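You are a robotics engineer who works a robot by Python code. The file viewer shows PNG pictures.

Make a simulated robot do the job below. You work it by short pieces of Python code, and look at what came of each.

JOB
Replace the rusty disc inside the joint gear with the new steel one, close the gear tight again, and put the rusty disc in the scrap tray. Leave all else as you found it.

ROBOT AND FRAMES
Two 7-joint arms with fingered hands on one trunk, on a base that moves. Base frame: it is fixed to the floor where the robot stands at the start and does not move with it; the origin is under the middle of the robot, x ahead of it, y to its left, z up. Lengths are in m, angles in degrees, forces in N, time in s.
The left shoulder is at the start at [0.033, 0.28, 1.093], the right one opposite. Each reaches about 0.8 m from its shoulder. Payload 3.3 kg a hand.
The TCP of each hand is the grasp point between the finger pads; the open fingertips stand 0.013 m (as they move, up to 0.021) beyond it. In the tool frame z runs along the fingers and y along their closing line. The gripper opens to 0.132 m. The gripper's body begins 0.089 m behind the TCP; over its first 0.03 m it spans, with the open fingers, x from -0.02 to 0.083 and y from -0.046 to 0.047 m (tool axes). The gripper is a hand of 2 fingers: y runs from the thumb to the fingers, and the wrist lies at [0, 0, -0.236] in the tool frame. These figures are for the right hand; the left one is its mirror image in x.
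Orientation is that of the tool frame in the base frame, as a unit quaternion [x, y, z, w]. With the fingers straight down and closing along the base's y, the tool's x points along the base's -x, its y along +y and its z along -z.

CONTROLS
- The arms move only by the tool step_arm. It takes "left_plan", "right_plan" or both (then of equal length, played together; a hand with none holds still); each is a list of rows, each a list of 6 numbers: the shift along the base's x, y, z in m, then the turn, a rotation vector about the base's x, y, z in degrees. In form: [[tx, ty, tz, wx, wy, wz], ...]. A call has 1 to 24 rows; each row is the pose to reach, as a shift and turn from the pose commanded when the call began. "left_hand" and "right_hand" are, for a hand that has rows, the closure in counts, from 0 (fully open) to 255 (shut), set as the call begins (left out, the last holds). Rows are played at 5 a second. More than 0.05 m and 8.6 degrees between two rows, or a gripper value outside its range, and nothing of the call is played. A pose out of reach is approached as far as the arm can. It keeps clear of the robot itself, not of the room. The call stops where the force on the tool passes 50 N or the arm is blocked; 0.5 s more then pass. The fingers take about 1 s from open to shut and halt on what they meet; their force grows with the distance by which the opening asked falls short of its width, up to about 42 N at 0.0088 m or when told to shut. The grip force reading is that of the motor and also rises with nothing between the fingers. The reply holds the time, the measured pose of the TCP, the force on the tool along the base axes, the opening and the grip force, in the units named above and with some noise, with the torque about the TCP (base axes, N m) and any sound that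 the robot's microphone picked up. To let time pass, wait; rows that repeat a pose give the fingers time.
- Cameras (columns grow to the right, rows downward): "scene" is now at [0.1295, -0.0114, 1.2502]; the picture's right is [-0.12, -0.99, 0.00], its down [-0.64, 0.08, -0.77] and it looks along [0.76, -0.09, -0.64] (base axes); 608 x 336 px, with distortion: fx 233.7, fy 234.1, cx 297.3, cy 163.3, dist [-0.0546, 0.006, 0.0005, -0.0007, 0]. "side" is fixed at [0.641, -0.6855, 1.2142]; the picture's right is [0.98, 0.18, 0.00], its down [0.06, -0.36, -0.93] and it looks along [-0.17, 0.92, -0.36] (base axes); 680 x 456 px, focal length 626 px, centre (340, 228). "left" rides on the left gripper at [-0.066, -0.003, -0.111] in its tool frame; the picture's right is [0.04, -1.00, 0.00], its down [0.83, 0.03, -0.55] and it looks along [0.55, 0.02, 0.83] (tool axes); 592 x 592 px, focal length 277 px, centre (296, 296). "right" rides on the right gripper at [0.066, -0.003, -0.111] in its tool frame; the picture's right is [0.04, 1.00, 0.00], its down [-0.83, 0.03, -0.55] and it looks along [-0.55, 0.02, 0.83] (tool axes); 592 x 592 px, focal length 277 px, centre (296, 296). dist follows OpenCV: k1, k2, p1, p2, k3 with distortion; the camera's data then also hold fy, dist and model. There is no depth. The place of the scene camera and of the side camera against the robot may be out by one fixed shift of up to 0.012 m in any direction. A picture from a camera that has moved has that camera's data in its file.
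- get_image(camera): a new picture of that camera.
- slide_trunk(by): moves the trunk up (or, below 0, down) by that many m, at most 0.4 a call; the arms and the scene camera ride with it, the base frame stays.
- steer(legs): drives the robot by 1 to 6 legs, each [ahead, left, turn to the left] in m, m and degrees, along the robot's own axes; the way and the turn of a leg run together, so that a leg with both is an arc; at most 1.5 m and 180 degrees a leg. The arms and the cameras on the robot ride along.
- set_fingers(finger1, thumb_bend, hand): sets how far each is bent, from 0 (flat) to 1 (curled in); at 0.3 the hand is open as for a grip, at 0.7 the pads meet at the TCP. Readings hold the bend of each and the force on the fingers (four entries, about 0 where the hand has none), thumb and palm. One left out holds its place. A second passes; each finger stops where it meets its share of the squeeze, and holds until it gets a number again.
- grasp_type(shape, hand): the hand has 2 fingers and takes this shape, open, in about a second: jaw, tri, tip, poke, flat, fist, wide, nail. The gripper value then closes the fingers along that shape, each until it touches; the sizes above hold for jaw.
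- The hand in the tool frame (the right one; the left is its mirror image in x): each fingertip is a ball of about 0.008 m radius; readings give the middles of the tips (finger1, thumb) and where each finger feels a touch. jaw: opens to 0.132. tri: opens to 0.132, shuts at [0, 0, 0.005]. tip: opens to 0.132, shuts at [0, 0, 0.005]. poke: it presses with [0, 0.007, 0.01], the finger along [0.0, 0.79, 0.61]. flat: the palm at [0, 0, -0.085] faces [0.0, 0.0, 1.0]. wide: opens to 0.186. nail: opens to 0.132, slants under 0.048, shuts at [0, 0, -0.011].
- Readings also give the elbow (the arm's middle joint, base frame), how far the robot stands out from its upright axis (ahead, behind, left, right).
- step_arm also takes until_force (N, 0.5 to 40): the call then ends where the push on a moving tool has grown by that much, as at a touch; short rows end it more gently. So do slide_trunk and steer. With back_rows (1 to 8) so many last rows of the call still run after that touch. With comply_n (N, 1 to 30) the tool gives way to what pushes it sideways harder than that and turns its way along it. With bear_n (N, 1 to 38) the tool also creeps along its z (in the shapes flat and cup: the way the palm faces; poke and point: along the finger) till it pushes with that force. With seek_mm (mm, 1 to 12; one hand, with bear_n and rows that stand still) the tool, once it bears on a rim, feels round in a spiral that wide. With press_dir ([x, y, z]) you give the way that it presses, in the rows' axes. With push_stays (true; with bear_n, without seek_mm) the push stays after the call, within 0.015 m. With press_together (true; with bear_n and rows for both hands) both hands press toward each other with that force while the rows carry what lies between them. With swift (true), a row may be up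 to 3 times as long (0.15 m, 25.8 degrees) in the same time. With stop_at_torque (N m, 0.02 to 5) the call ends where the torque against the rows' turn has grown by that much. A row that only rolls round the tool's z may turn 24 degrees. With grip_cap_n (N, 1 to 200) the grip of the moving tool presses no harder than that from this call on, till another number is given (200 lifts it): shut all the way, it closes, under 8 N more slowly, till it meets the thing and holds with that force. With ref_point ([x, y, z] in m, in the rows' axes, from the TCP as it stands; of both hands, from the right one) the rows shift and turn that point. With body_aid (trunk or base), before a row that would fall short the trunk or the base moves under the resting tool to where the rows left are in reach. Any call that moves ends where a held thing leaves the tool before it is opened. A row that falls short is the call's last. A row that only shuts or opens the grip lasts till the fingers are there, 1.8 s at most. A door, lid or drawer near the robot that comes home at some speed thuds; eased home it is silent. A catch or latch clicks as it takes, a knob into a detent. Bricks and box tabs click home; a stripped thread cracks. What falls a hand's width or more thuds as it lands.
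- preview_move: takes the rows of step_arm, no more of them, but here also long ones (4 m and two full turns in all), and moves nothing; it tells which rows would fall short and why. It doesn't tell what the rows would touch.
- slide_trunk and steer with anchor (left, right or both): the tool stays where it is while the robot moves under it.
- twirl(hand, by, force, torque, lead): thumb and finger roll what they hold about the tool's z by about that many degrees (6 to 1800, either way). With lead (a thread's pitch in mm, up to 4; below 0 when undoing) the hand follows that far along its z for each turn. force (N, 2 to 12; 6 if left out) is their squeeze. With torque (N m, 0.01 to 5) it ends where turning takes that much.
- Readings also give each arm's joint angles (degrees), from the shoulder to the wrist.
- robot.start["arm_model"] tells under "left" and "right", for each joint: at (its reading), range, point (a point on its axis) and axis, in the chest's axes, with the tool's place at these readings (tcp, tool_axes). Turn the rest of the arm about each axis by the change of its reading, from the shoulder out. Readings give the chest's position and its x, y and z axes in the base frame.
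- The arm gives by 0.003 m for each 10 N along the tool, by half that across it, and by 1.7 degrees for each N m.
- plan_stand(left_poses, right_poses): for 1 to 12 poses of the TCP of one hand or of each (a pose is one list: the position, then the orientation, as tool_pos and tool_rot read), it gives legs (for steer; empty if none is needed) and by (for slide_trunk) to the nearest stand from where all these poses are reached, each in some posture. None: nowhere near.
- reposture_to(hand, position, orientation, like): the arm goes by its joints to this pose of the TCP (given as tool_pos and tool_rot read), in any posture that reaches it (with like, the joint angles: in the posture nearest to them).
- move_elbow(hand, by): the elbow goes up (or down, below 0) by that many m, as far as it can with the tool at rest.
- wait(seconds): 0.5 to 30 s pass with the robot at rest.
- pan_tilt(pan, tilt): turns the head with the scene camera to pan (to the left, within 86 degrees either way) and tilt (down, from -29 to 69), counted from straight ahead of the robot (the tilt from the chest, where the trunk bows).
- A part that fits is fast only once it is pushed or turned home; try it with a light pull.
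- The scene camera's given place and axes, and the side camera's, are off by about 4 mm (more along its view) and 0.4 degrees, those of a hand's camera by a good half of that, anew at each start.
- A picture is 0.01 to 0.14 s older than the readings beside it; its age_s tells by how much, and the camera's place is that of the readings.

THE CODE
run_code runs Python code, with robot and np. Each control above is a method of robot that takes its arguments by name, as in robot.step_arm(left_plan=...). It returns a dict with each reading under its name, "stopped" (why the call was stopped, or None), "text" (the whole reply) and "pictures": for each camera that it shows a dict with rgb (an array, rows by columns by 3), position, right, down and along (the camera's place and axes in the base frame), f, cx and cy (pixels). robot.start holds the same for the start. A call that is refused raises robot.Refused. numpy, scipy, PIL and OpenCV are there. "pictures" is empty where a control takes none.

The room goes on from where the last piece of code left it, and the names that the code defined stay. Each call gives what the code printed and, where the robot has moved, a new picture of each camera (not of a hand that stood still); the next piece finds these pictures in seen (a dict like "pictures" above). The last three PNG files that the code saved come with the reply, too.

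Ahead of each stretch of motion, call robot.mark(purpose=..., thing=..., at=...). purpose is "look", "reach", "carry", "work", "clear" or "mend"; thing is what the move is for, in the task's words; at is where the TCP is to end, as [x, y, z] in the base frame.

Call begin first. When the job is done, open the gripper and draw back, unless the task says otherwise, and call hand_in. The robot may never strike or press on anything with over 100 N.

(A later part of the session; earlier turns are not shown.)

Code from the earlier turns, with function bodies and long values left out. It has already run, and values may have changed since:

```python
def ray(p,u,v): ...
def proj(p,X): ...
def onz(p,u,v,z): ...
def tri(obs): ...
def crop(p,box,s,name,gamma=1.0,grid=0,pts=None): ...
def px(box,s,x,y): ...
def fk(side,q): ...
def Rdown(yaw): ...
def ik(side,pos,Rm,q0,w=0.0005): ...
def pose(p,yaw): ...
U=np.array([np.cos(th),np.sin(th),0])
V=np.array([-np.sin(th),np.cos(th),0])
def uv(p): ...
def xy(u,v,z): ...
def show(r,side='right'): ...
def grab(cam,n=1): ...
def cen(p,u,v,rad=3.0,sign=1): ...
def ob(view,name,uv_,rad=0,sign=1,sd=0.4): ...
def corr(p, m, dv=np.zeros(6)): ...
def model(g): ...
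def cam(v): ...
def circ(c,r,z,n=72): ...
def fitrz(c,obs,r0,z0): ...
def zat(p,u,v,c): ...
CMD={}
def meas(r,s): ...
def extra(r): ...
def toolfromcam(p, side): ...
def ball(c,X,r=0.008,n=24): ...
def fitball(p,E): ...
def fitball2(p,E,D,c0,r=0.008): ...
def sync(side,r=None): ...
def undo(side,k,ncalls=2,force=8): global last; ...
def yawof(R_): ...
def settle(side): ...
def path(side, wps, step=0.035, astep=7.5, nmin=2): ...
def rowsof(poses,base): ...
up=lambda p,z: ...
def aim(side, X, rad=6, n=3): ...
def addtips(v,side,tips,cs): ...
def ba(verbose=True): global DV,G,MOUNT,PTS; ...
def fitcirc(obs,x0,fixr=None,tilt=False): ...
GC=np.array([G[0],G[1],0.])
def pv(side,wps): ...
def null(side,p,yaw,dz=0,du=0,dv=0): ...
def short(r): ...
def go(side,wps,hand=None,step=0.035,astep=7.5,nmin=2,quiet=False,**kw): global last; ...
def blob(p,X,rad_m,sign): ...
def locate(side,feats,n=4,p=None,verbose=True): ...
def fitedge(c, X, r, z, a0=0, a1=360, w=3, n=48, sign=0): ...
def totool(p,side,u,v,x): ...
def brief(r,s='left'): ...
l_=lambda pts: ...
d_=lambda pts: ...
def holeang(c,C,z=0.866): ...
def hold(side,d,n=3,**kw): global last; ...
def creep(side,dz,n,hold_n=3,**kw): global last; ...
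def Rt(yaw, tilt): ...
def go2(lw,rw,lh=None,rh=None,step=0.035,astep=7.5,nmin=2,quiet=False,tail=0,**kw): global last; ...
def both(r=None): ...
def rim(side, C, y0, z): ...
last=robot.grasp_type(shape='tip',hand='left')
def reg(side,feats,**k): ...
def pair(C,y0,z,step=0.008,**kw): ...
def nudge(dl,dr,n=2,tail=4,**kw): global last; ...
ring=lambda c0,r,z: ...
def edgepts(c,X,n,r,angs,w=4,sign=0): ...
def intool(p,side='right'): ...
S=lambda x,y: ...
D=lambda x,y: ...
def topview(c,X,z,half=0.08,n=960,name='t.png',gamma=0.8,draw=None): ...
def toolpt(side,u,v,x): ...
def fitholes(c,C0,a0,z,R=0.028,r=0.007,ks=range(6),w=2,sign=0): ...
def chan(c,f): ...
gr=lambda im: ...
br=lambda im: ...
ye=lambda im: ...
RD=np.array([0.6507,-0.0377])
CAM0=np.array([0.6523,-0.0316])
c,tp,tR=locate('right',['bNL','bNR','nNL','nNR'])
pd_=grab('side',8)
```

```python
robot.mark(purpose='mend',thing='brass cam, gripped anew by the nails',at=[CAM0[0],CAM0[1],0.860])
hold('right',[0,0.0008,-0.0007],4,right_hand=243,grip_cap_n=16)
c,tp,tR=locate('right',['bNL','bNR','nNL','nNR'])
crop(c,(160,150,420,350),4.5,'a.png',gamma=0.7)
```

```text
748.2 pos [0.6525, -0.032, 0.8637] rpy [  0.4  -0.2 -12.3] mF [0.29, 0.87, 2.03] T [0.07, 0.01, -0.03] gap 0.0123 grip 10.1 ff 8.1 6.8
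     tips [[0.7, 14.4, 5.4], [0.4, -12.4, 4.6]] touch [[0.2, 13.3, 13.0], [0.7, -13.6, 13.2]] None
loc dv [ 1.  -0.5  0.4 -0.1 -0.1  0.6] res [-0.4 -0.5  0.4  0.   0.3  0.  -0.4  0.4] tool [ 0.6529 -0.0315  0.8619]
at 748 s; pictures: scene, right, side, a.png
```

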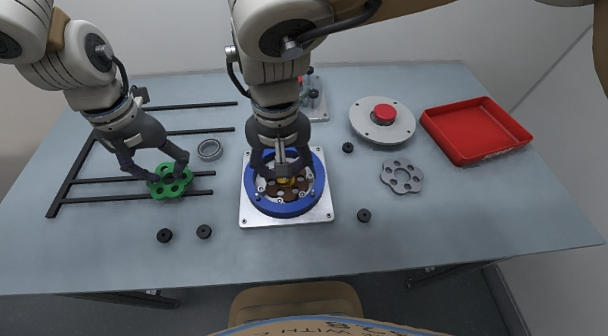

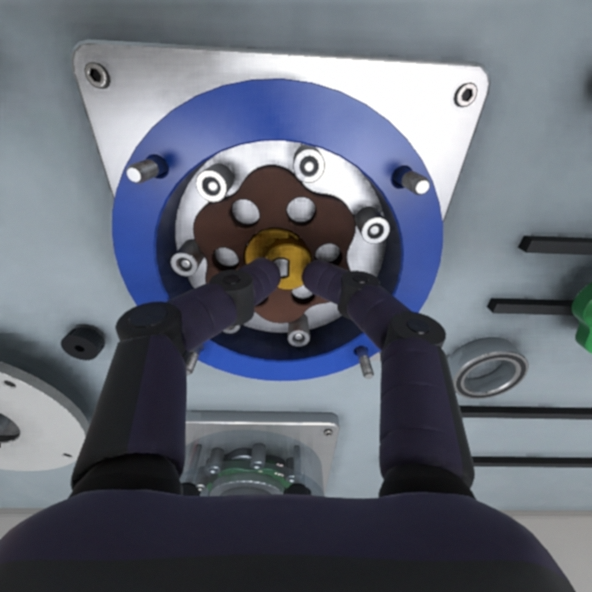

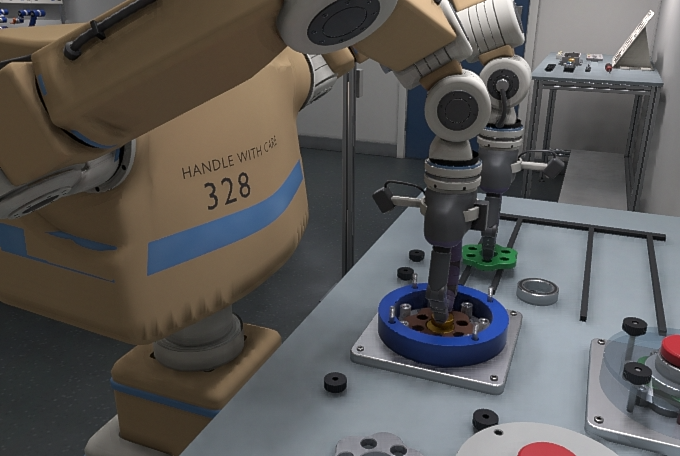

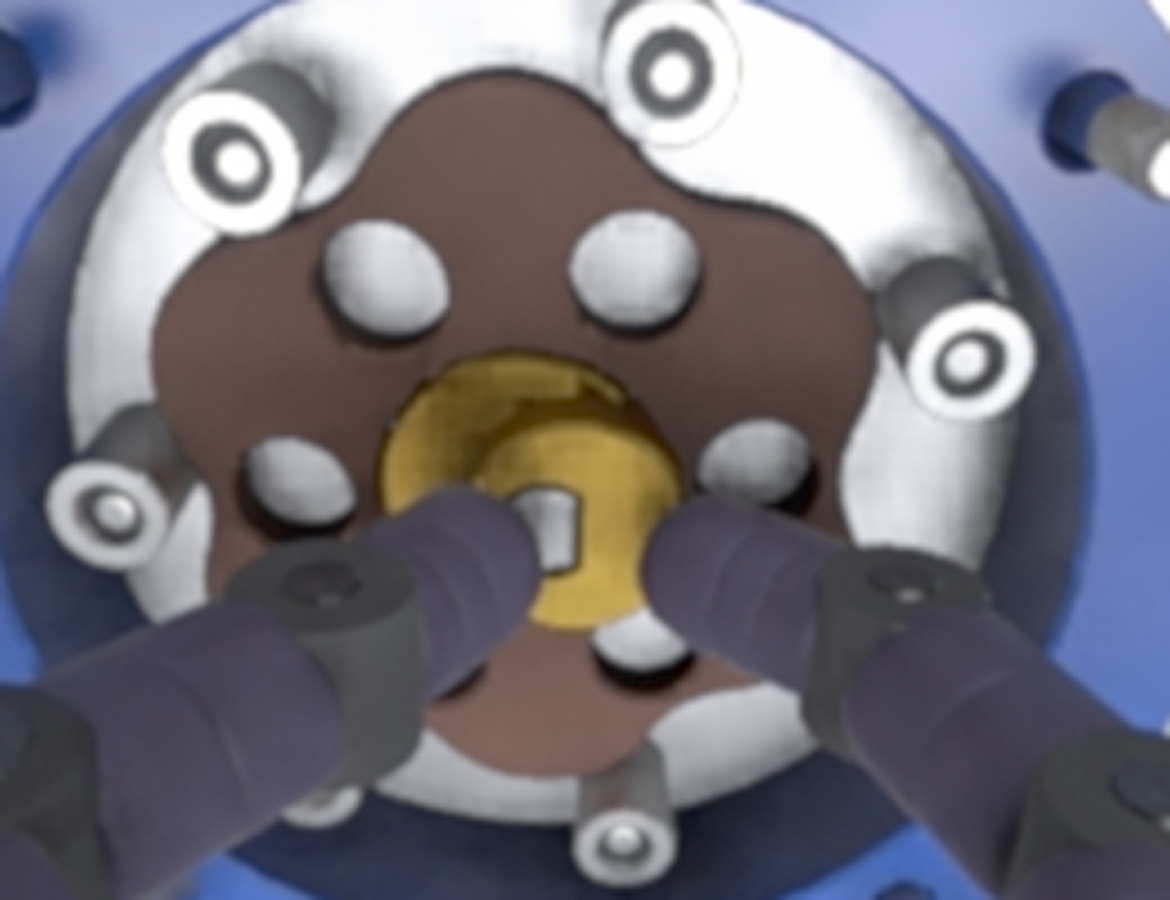

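```python
robot.mark(purpose='carry',thing='brass cam, lifted off its shaft',at=[CAM0[0],CAM0[1],0.90])
creep('right',0.005,5,2)
c,tp,tR=locate('right',['bNL','bNR','nNL','nNR'])
crop(c,(160,150,420,350),4.5,'a.png',gamma=0.7)
pd_=grab('side',8); crop(pd_,(390,260,500,360),10,'b.png',gamma=0.6)
```

```text
749.7 pos [0.6521, -0.0317, 0.8648] mF [-0.11, 0.45, -0.78] T [0.03, 0.04, -0.01] gap 0.0117 grip 16.1 ff 13.3 13.2
     tips [[0.7, 14.4, 5.4], [0.4, -12.4, 4.6]] touch [[0.2, 12.8, 13.8], [0.9, -12.7, 13.1]] None
loc dv [ 0.4  0.3 -0.2  0.1 -0.   0.2] res [-0.3 -0.4  0.5 -0.1  0.2  0.1 -0.2  0.3] tool [ 0.6529 -0.0313  0.8648]
at 750 s; pictures: scene, side, a.png, b.png
```

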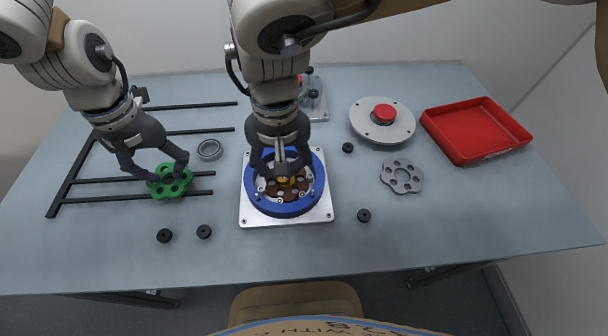

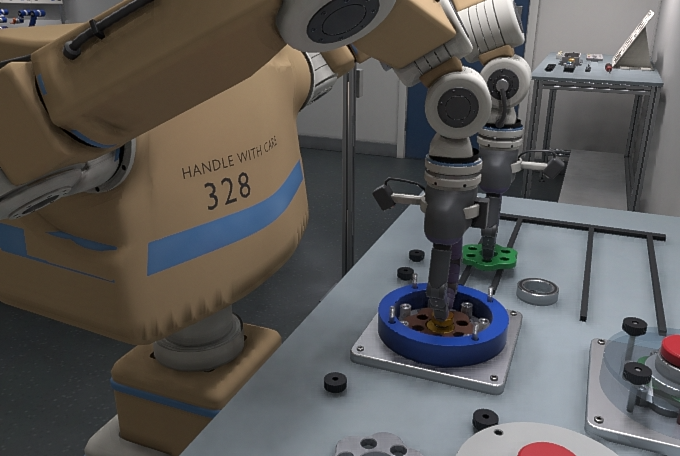

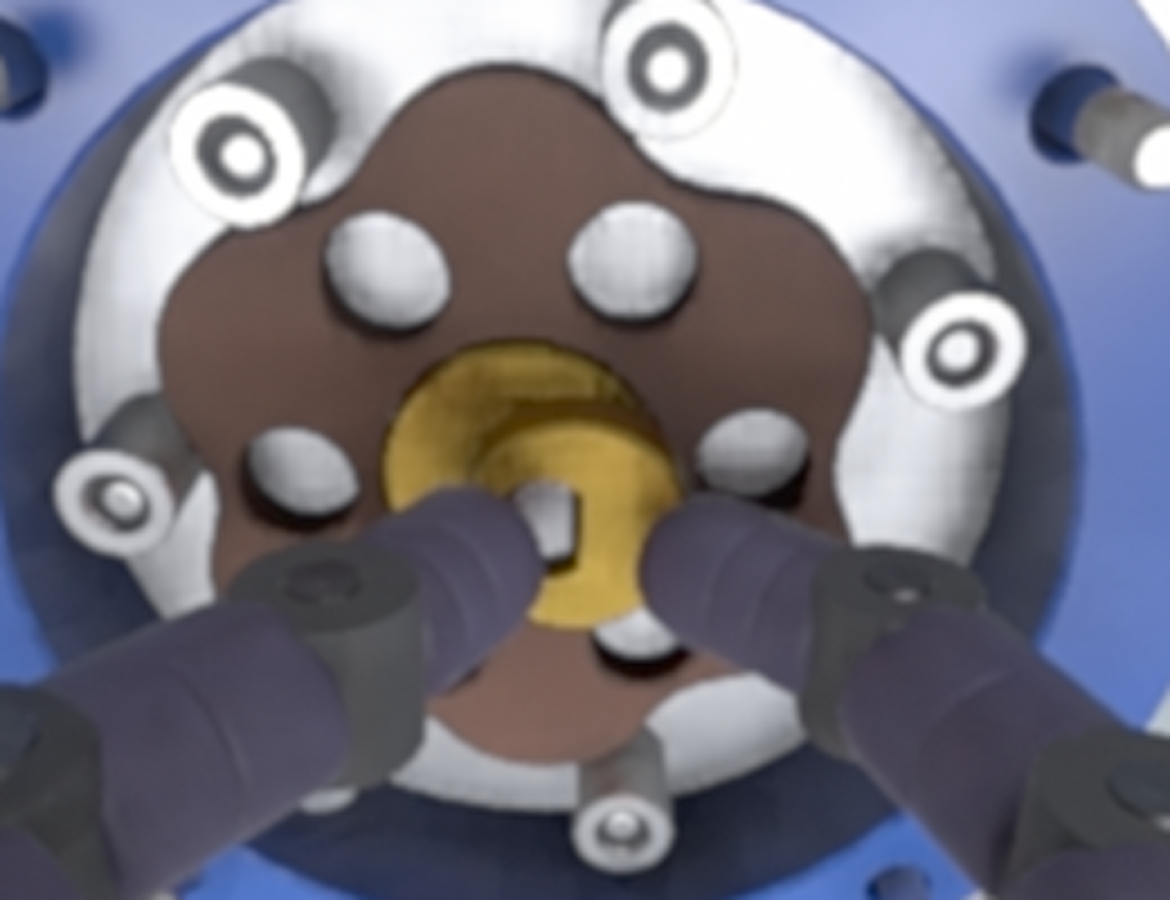

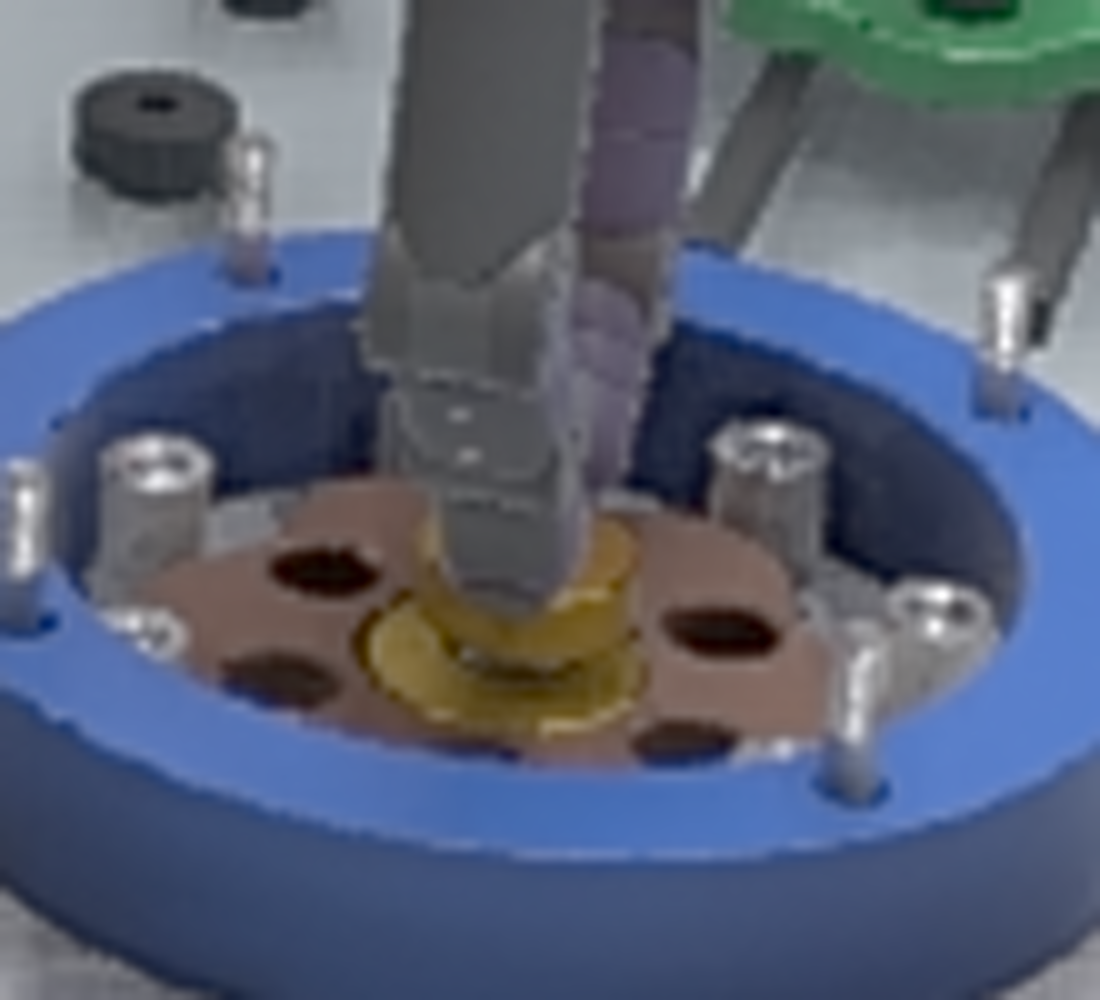

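```python
CAMGRIP=(tp.copy(),tR); CAMPIC=c
CMD['right']=(tp.copy(),CMD['right'][1])
creep('right',0.010,5,0)
if not last['stopped']:
    PC=xy(0.642,-0.034,0.842)
    robot.mark(purpose='carry',thing='brass cam, to the table',at=PC.tolist())
    go('right',[(np.r_[CMD['right'][0][:2],0.895],None,0.012),(xy(0.643,0.07,0.905),None,0.02),(xy(0.642,-0.015,0.90),None,0.03),(xy(0.642,-0.034,0.875),None,0.02),(xy(0.642,-0.034,0.849),None,0.012)])
if not last['stopped']:
    go('right',[(xy(0.642,-0.034,0.838),None,0.002)],until_force=1.8)
    print(last.get('right_touch'))
p=grab('right',4); c=corr(p,MOUNT['right']); crop(c,(160,150,420,350),4.5,'a.png',gamma=0.7)
pd_=grab('side',8); crop(pd_,(370,320,470,420),10,'b.png',gamma=0.6)
```

```text
751.2 pos [0.6522, -0.0321, 0.8748] mF None T [-0.02, 0.0, -0.02] gap 0.0116 grip 15.9 ff 12.9 13.3
     tips [[0.7, 14.4, 5.4], [0.4, -12.4, 4.6]] touch [[-0.6, 13.3, 14.4], [0.8, -13.4, 13.0]] None
t 754.2 stopped None
right pos [ 0.6177 -0.1703  0.8516] rpy [  0.2  -0.1 -12.3] F [0.2, -0.6, -0.2] T [0.02, -0.03, 0.0] gap 0.0116 grip 15.8
   q [125.2, 14.8, -113.4, 115.5, -63.5, 20.8, 99.4] tips [[0.0007, 0.0144, 0.0054], [0.0004, -0.0124, 0.0046]] ff [12.4, 0.1, 0.1, 0.1, 12.6, 0.1]
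   err mm [-2.3 -0.3  2.6] ['stops so far: 6, the hardest at 70 N']
t 756.3 stopped stopped in row 8 (right hand): the force on the tool changed by as much as was asked; the commanded pose now lies on the row's line, as far along as the tool got
right pos [ 0.619  -0.1705  0.841 ] rpy [  0.3  -0.2 -12.3] F [-0.7, 0.1, 1.4] T [0.0, -0.03, 0.0] gap 0.0116 grip 16.1
   q [123.8, 14.5, -113.9, 115.4, -63.2, 19.2, 99.4] tips [[0.0007, 0.0144, 0.0054], [0.0004, -0.0124, 0.0046]] ff [12.8, 0.1, 0.1, 0.0, 13.0, 0.0]
   err mm [-1.  -0.5  3. ] ['stops so far: 6, the hardest at 70 N', "stopped in row 8 (right hand): the force on the tool changed by as much as was asked; the commanded pose now lies on the row's line, as far along as the tool got"]
[[0.0, 0.0129, 0.014], [0.0012, -0.0134, 0.0132]]
at 756 s; pictures: scene, right, side, a.png, b.png
```

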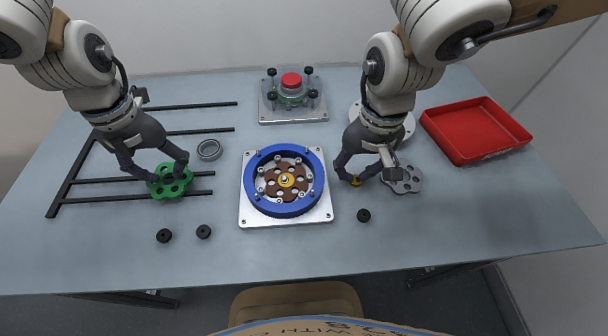

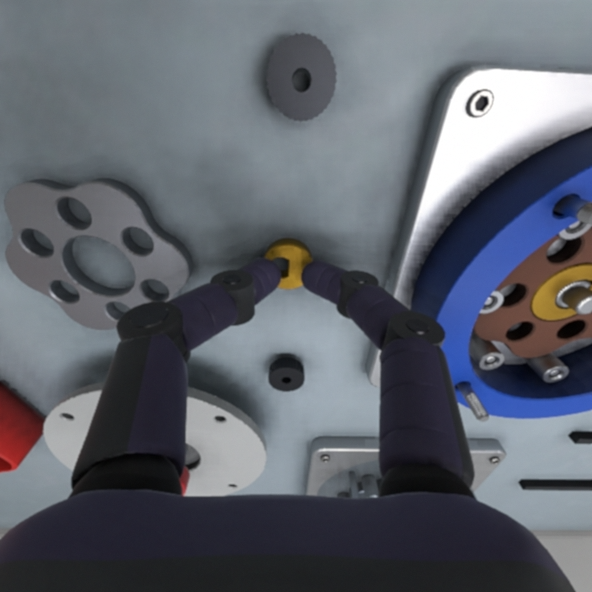

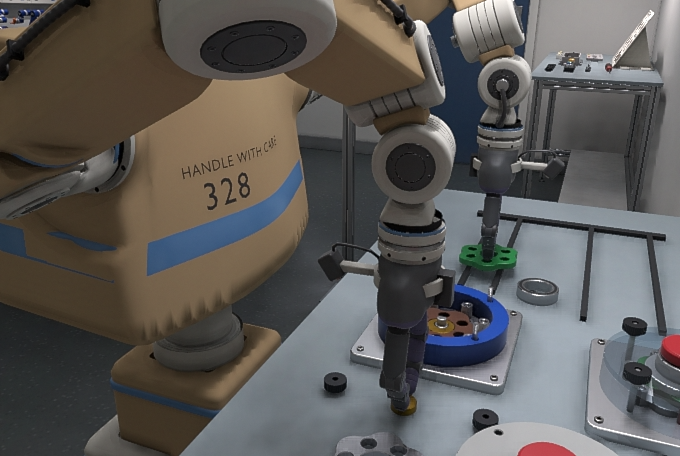

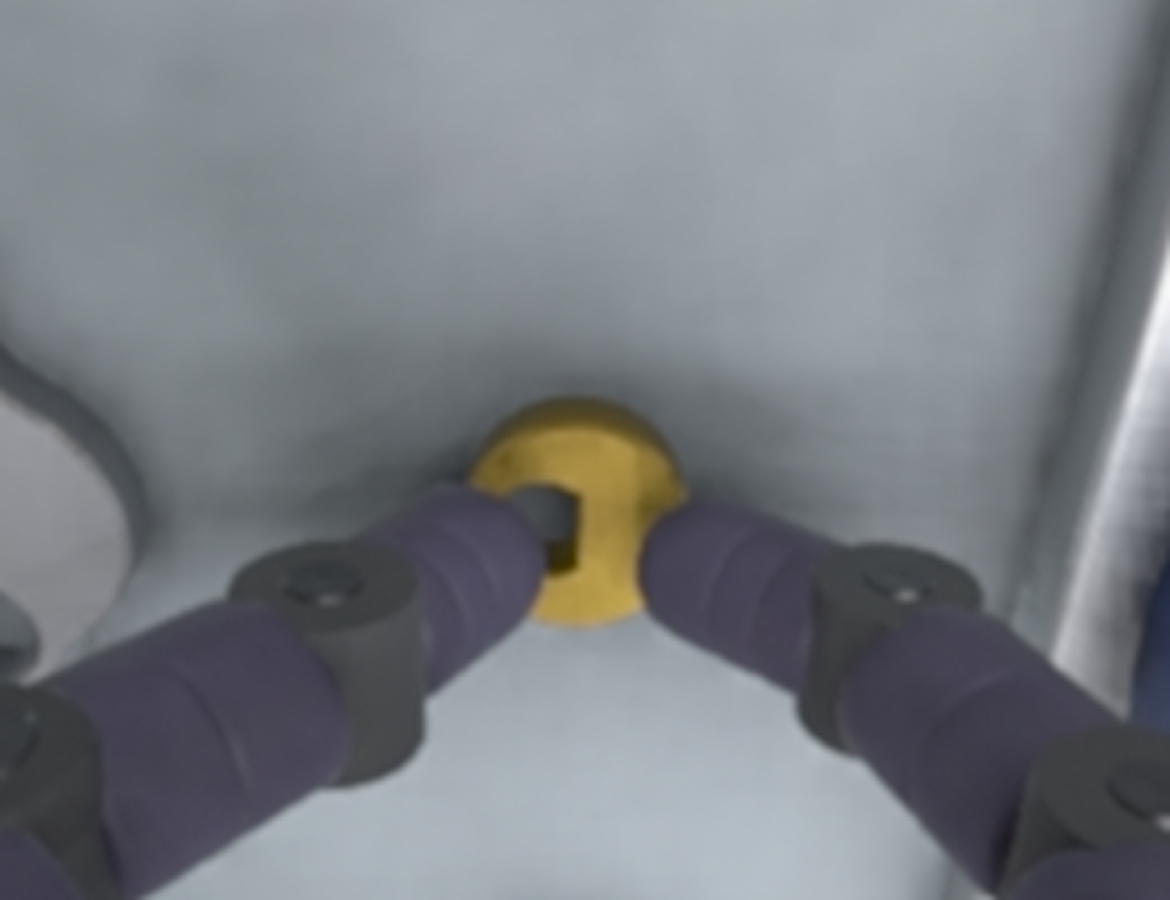

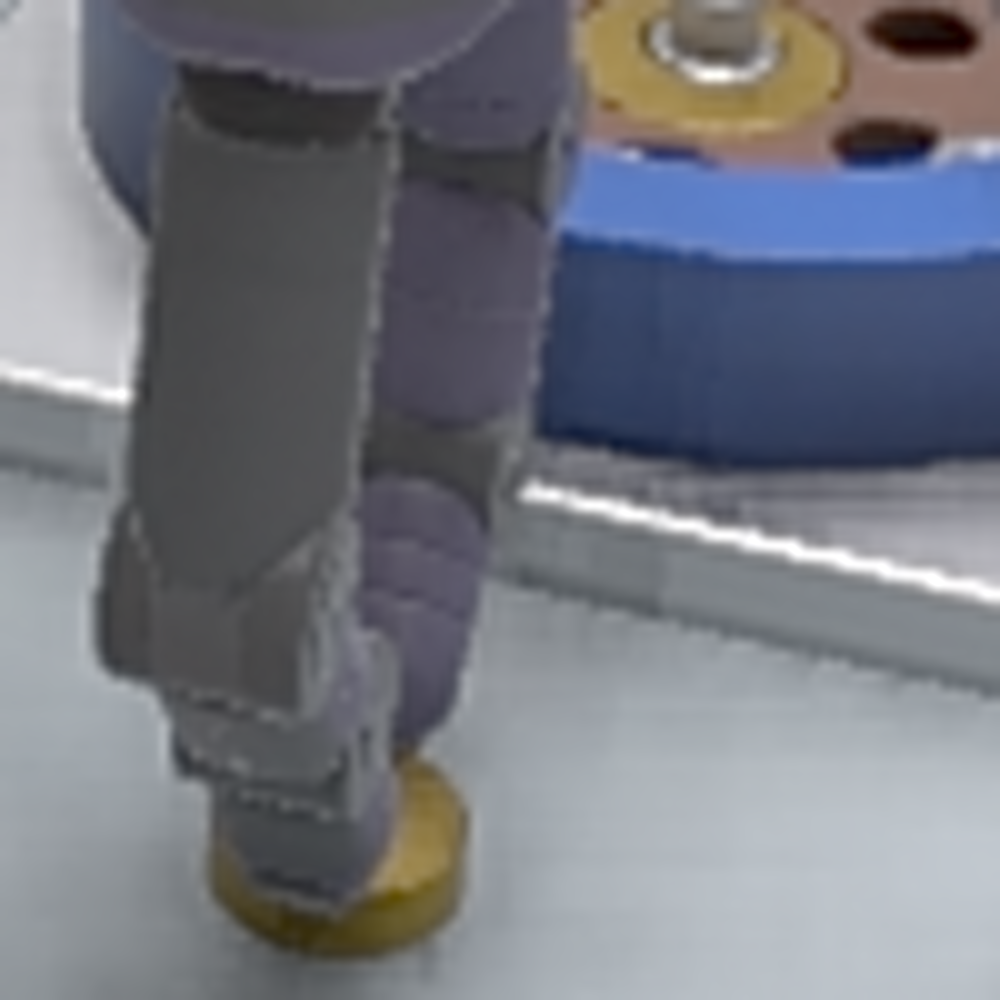

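```python
CAMPARK=toolfromcam(p,'right'); CAMPARKPIC=p; print(CAMPARK[0])
CMD['right']=((CAMPARK[0]+meas(last,'right')[0])/2,CMD['right'][1])
robot.mark(purpose='clear',thing='brass cam',at=xy(0.642,-0.034,0.88).tolist())
hold('right',[0,0,0],1,right_hand=178)
robot.mark(purpose='reach',thing='rusty disc',at=[RD[0],RD[1],0.852])
go('right',[(xy(0.642,-0.030,0.88),None,0.02),(xy(0.643,0.02,0.908),-10.5,0.03),(np.r_[RD,0.90]-0.012*np.r_[V[:2],0],-8,0.03),(np.r_[RD,0.880],-7.65,0.015),(np.r_[RD,0.863],-7.65,0.01)])
c=reg('right',['bNL','bNR','nNL','nNR'],n=8); R_IN2=c
topview(c,GC,0.8415,half=0.06,name='a.png')
fitholes(chan(c,br),RD,22.4,0.8415,R=0.0275,sign=1,ks=[0,2,3,5],w=1.5)
print(fitedge(chan(c,ye),RD,0.0165,0.8415,a0=90,a1=320,w=3,sign=-1))
print(last['right_fingertips'])
```

```text
[ 0.6182 -0.1712  0.8408]
757.2 pos [0.6189, -0.1707, 0.8408] rpy [  0.2  -0.1 -12.3] mF [0.11, 0.41, 0.54] T [0.02, -0.01, 0.0] gap 0.0406 grip 0.0 ff 0.0 0.0
     tips [[0.0, 28.4, 4.7], [-0.8, -28.7, 4.9]] touch [] None
t 759.9 stopped None
right pos [ 0.6518 -0.0372  0.8645] rpy [ 0.1 -0.3 -7.5] F [-0.1, -0.2, -0.4] T [-0.01, 0.0, -0.04] gap 0.0402 grip 0.1
   q [125.0, -10.7, -109.5, 89.9, -64.0, 30.0, 97.7] tips [[0.0, 0.0284, 0.0047], [-0.0008, -0.0287, 0.0049]] ff [0.0, 0.0, 0.0, 0.0, 0.1, 0.0]
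   err mm [1.1 0.5 1.5] ['stops so far: 6, the hardest at 70 N']
loc dv [-0.2  0.4  1.7  0.7  0.5 -0.3] res [ 2.2 -0.6  0.4 -0.7 -4.4  1.9 -0.1  0.3] tool [ 0.6523 -0.0379  0.8642]
centre [ 0.6491 -0.0379] relGC [-2.37 -3.25] ang 22.3 R 27.01 r [6.86 6.89 6.98 6.86] res [ 0.01 -0.16  0.04  0.07 -0.05 -0.1   0.26 -0.01]
(array([ 0.6501, -0.0383,  0.016 ]), np.float64(0.03391961311513189))
[[0.0, 0.0284, 0.0047], [-0.0008, -0.0287, 0.0049]]
at 760 s; pictures: scene, right, side, a.png
```

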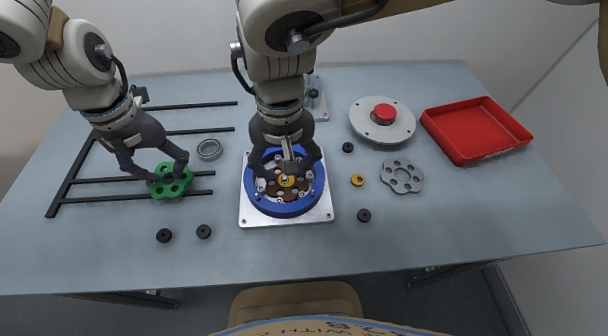

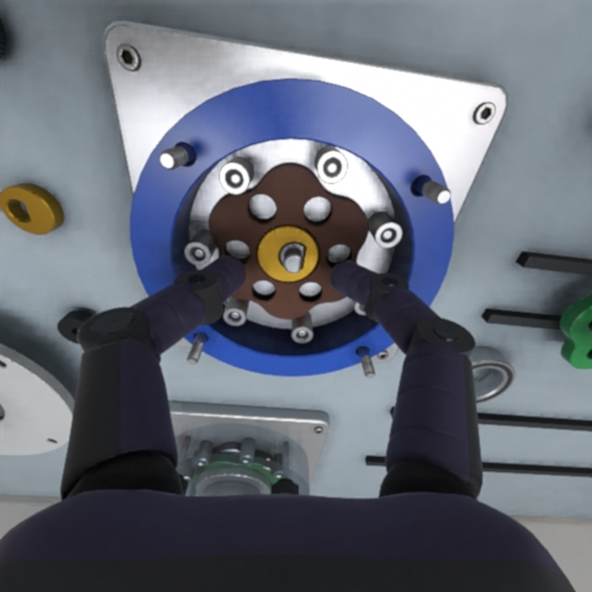

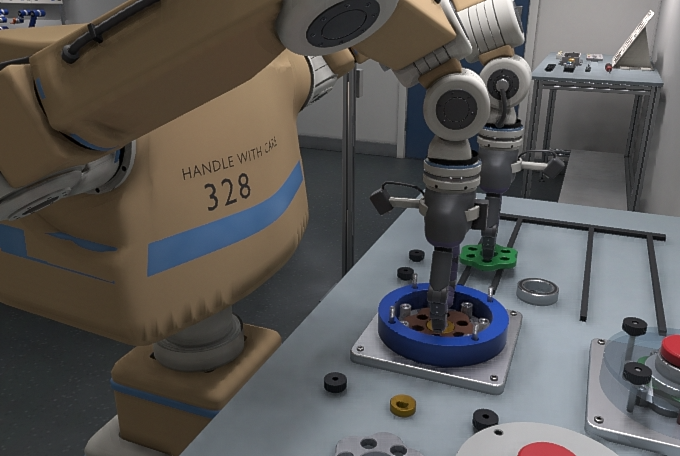

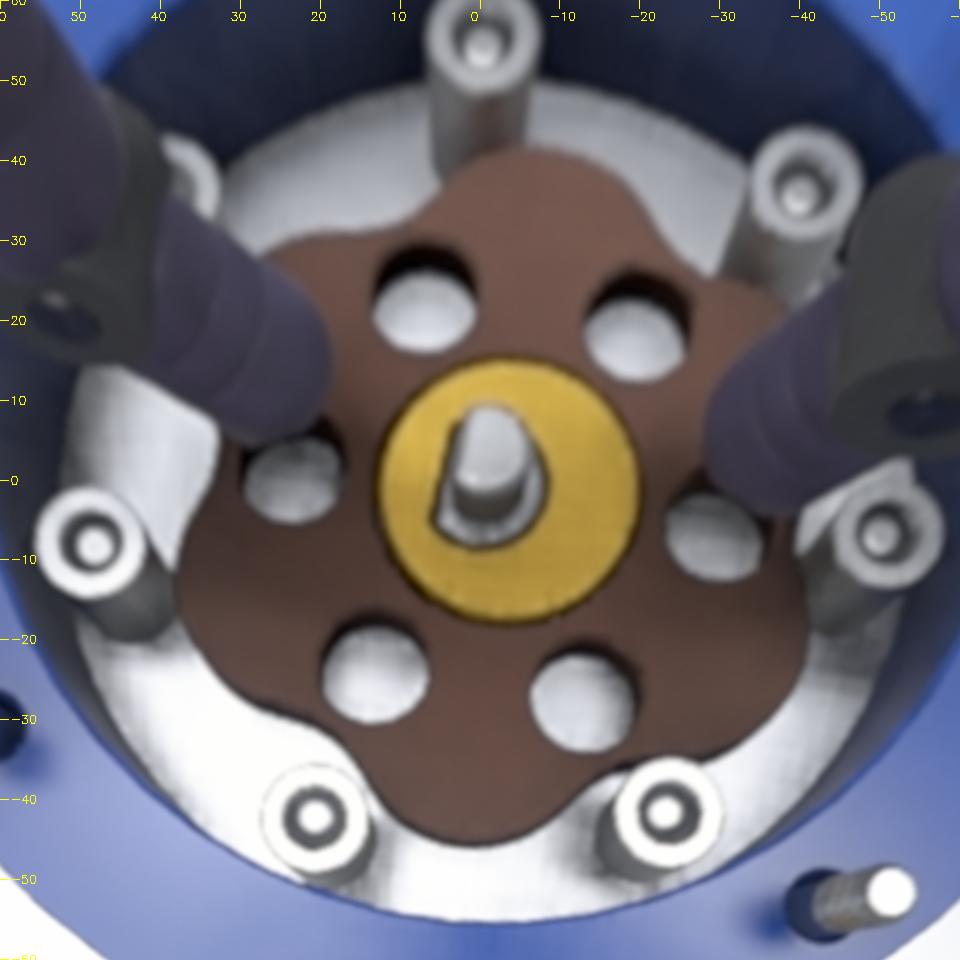

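```python
c=reg('right',['bNL','bNR','nNR'],n=8); R_IN2=c
print(fitedge(chan(c,ye),RD,0.0165,0.8415,a0=90,a1=320,w=3,sign=-1))
T=np.r_[RD,0.847]+np.r_[-0.0004*U[:2]+0.0001*V[:2],0]
go('right',[(np.r_[T[:2],0.858],-7.65,0.003),(T,-7.65)],step=0.002,until_force=3)
print(last.get('right_touch'))
c,tp,tR=locate('right',['bNL','bNR','nNR'])
crop(c,(160,150,420,350),4.5,'a.png',gamma=0.7)
```

```text
loc dv [-0.4  0.9  2.4  0.4  0.1  0.2] res [ 0.2 -0.2  0.4 -0.1 -0.5  0.3] tool [ 0.6522 -0.0374  0.8649]
(array([ 0.6504, -0.0379,  0.0161]), np.float64(0.05423313589780765))
t 762.2 stopped stopped in row 9 (right hand): the force on the tool changed by as much as was asked; the commanded pose now lies on the row's line, as far along as the tool got
right pos [ 0.6497 -0.0371  0.8522] rpy [ 0.3  0.1 -7.9] F [1.1, 0.4, 1.1] T [0.02, -0.02, 0.04] gap 0.0389 grip 0.0
   q [123.1, -10.9, -110.0, 89.9, -63.6, 28.7, 98.3] tips [[0.0006, 0.0266, 0.0053], [-0.0004, -0.0285, 0.0051]] ff [1.5, 0.0, 0.1, 0.0, 1.1, 0.0]
   err mm [-0.6  0.4  5.2] ['stops so far: 6, the hardest at 70 N', "stopped in row 9 (right hand): the force on the tool changed by as much as was asked; the commanded pose now lies on the row's line, as far along as the tool got"]
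[[-0.0009, 0.0337, 0.0106], [-0.0001, -0.0331, 0.0113]]
loc dv [ 1.3 -0.5  0.5  0.1  0.  -0.1] res [-0.  -0.1  0.4 -0.4 -0.3  0.6] tool [ 0.6505 -0.0368  0.8509]
at 762 s; pictures: scene, right, side, a.png
```

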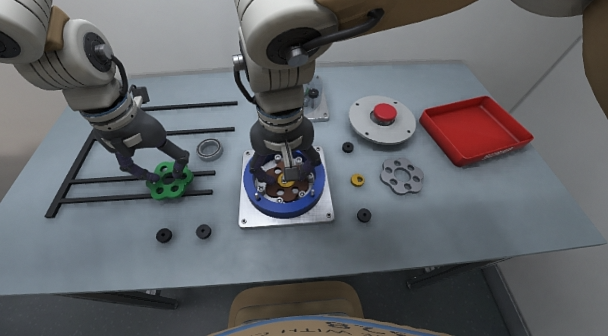

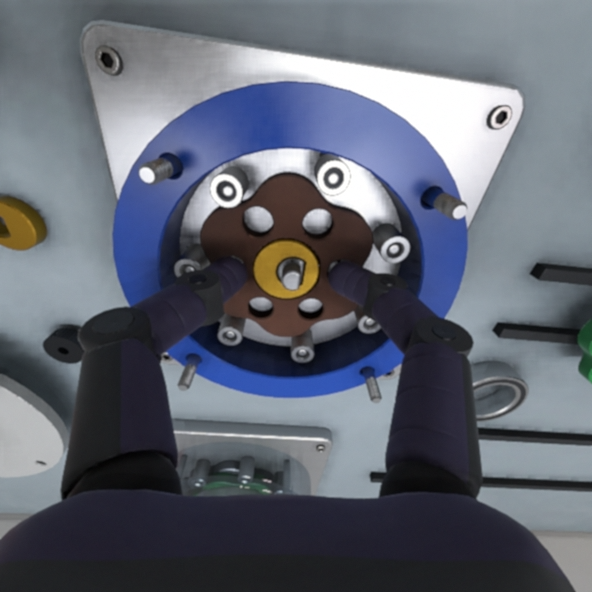

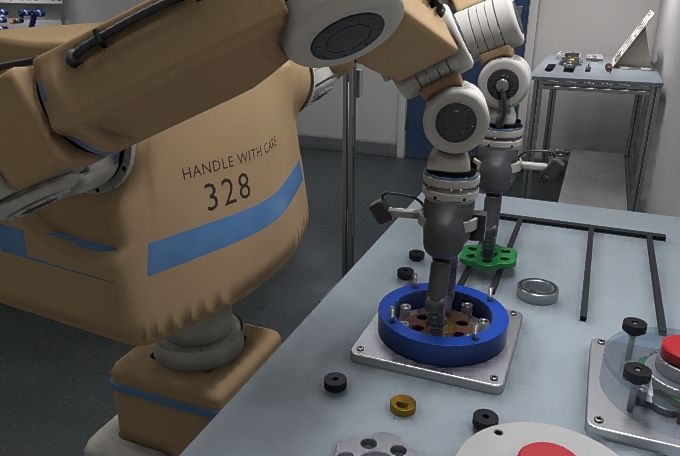

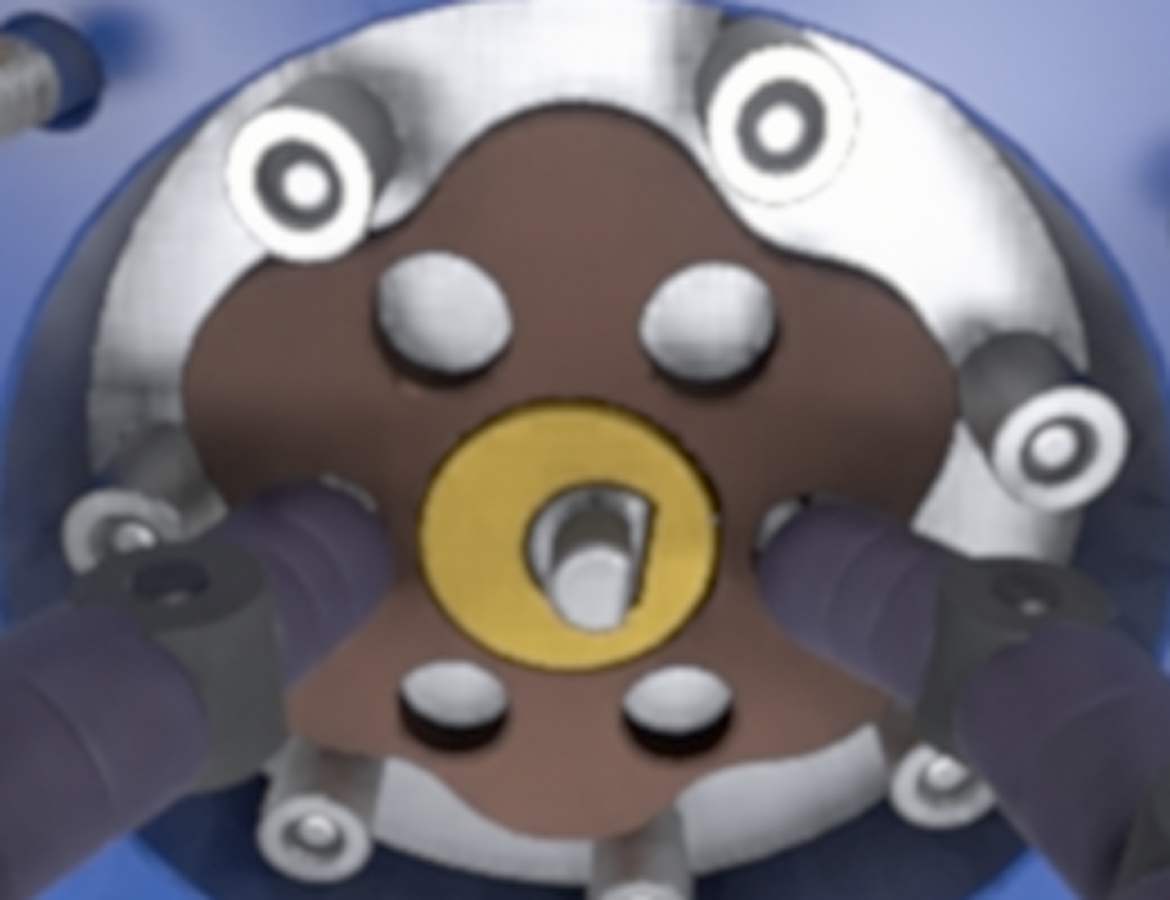

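```python
hold('right',[0,0,0],7,right_hand=218,grip_cap_n=25,bear_n=4)
c,tp,tR=locate('right',['bNL','bNR','nNR'])
if not last['stopped']:
    robot.mark(purpose='carry',thing='rusty disc, lifted out of the gear',at=[RD[0],RD[1],0.90])
    creep('right',0.006,6,2)
c,tp,tR=locate('right',['bNL','bNR','nNR'])
crop(c,(160,150,420,350),4.5,'a.png',gamma=0.7)
pd_=grab('side',8); crop(pd_,(390,260,500,360),10,'b.png',gamma=0.6)
```

```text
764.5 pos [0.6501, -0.038, 0.8516] rpy [ 0.1  0.2 -8. ] mF [0.66, 0.34, 4.35] T [-0.09, 0.01, 0.0] gap 0.029 grip 16.7 ff 12.7 16.1
     tips [[0.5, 22.9, 4.8], [0.2, -21.3, 4.2]] touch [[0.7, 21.0, 12.8], [0.3, -21.8, 12.2]] None
loc dv [ 0.5 -0.3  0.3  0.2  0.   0.1] res [-0.  -0.2  0.6 -0.2 -0.4  0.5] tool [ 0.6503 -0.0371  0.8516]
765.9 pos [0.6501, -0.0381, 0.852] mF None T [-0.01, 0.04, -0.01] gap 0.0279 grip 16.9 ff 15.5 15.2
     tips [[-0.3, 22.1, 5.0], [0.2, -21.3, 4.2]] touch [[-0.2, 20.7, 14.0], [-0.8, -22.8, 13.2]] stopped in row 5 (left hand): the held thing left the tool; the commanded pose is now the measured one
loc dv [ 0.5 -0.3  0.3  0.2  0.  -0. ] res [-0.  -0.1  0.6 -0.3 -0.4  0.4] tool [ 0.6503 -0.0372  0.8521]
at 766 s; pictures: scene, right, left, side, a.png, b.png
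```

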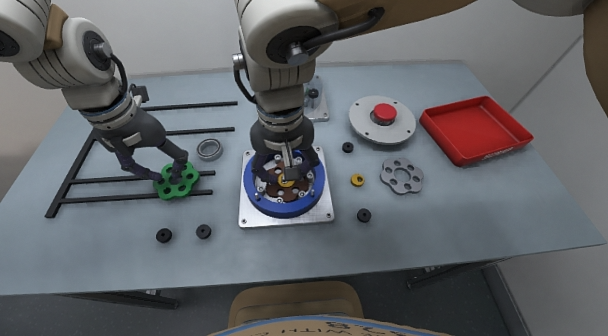

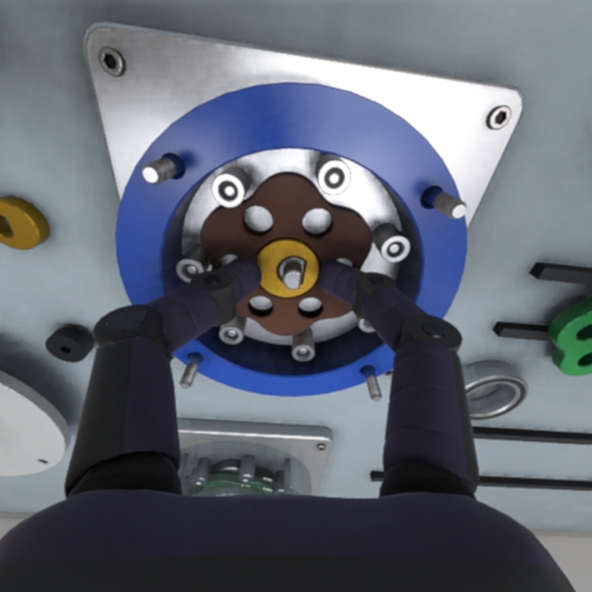

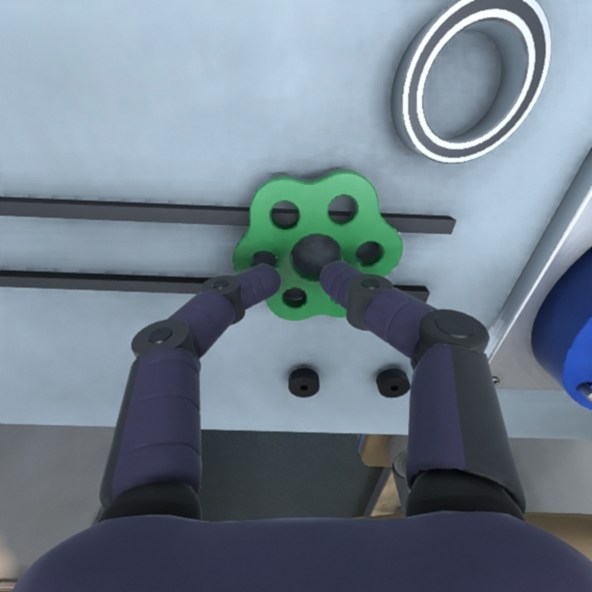

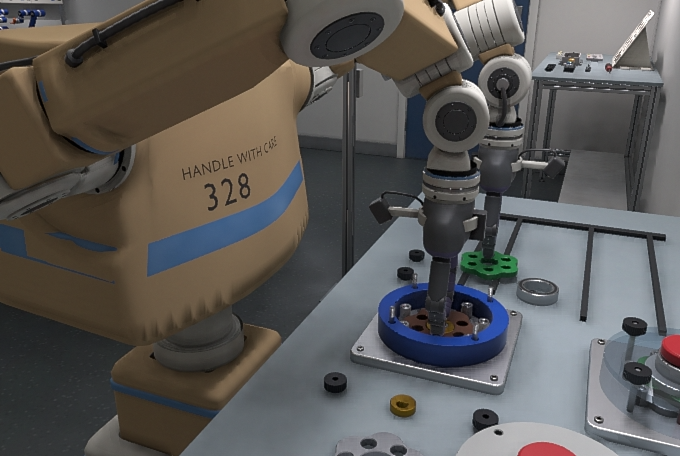

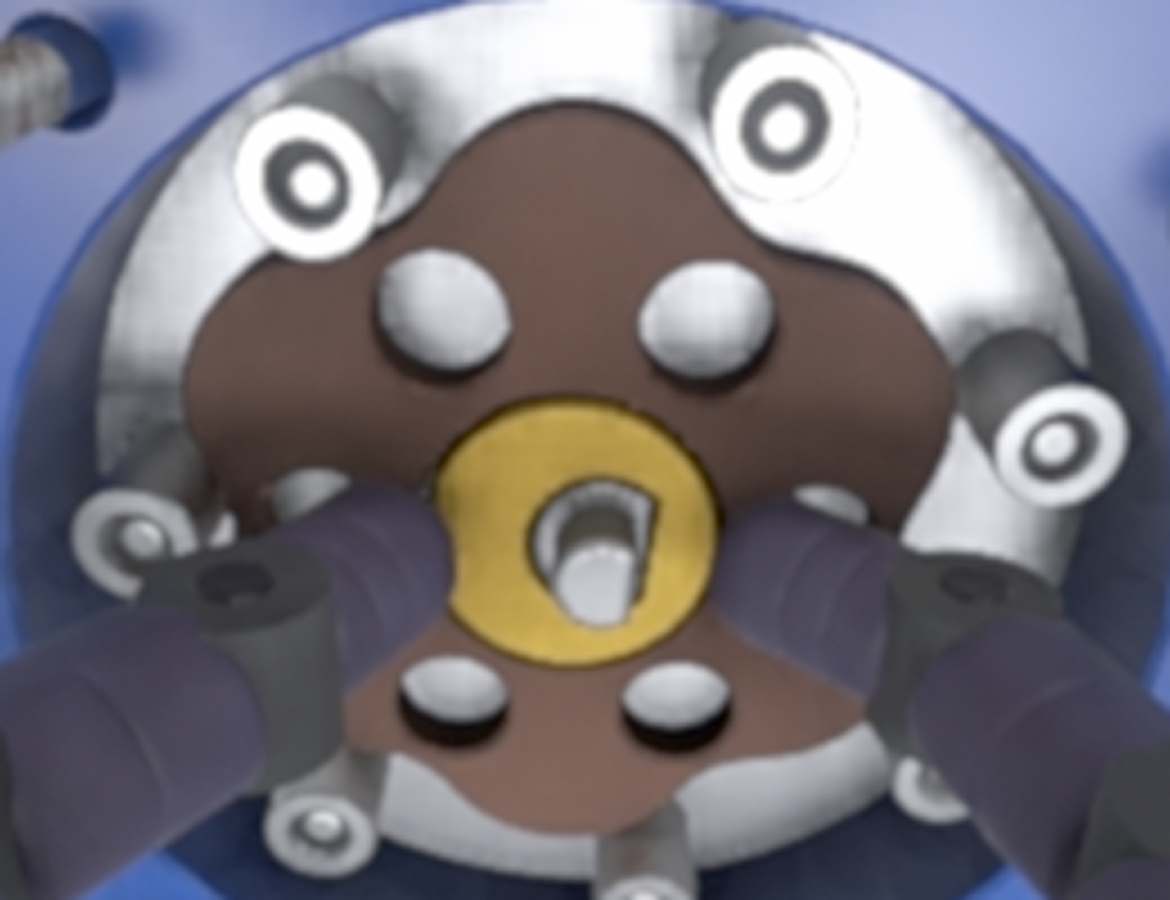

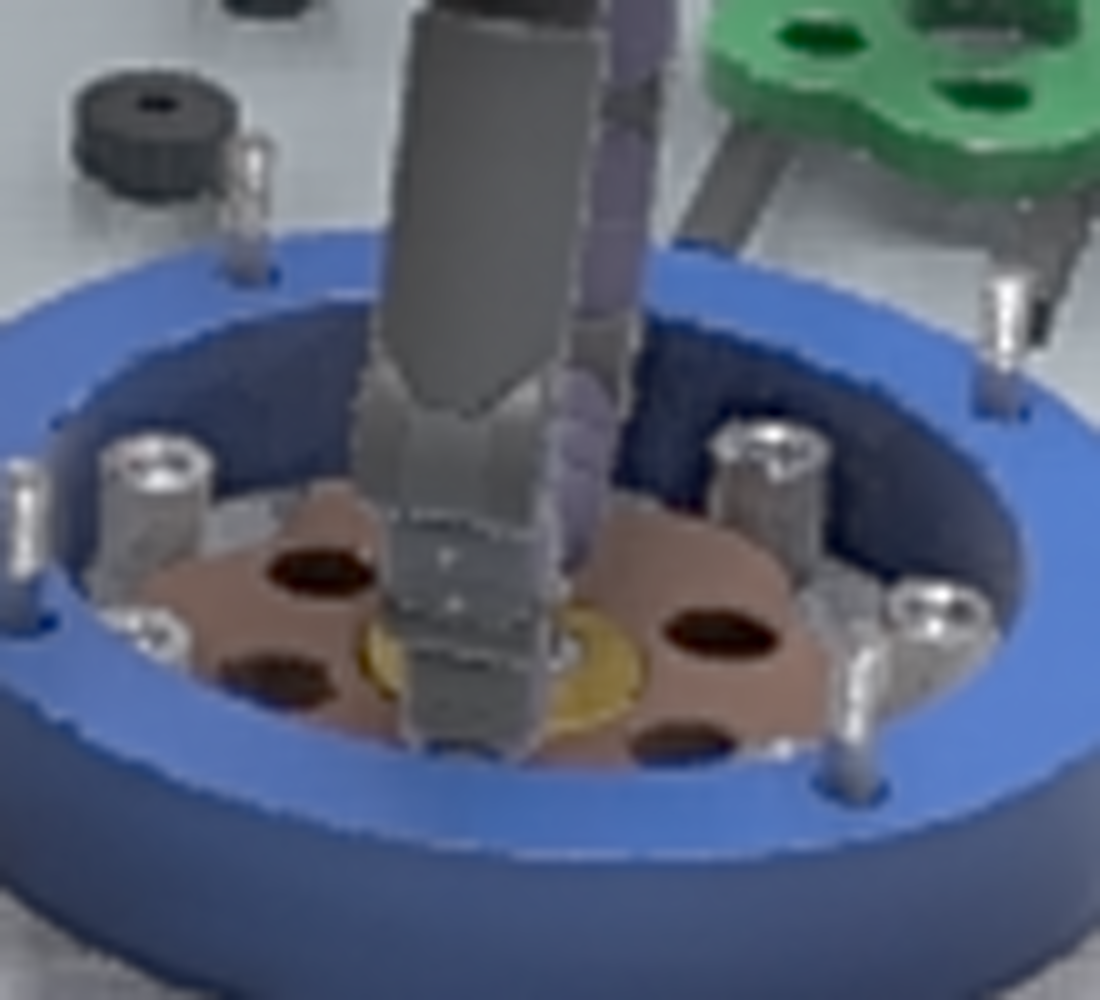

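```python
print(extra(last))
CMD['right']=(tp.copy(),CMD['right'][1])
creep('right',0.006,4,2)
c,tp,tR=locate('right',['bNL','bNR','nNR'])
crop(c,(160,150,420,350),4.5,'a.png',gamma=0.7)
pd_=grab('side',4); crop(pd_,(390,260,500,360),10,'b.png',gamma=0.6)
```

```text
["right joints allow a turn about the tool's z of: [80.0, -50.0]", 'stops so far: 6, the hardest at 70 N', 'stopped in row 5 (left hand): the held thing left the tool; the commanded pose is now the measured one']
767.2 pos [0.6501, -0.0377, 0.8584] mF [0.52, 0.77, -2.66] T [0.02, 0.01, 0.02] gap 0.0279 grip 25.1 ff 23.2 22.5
     tips [[-0.3, 22.1, 5.0], [0.2, -21.3, 4.2]] touch [[0.3, 21.2, 14.2], [0.1, -23.2, 13.3]] None
loc dv [ 0.3  0.3 -0.1  0.2 -0.  -0.3] res [-0.1  0.1  0.7 -0.4 -0.3  0.2] tool [ 0.6502 -0.0373  0.8577]
at 767 s; pictures: scene, right, side, a.png, b.png
```

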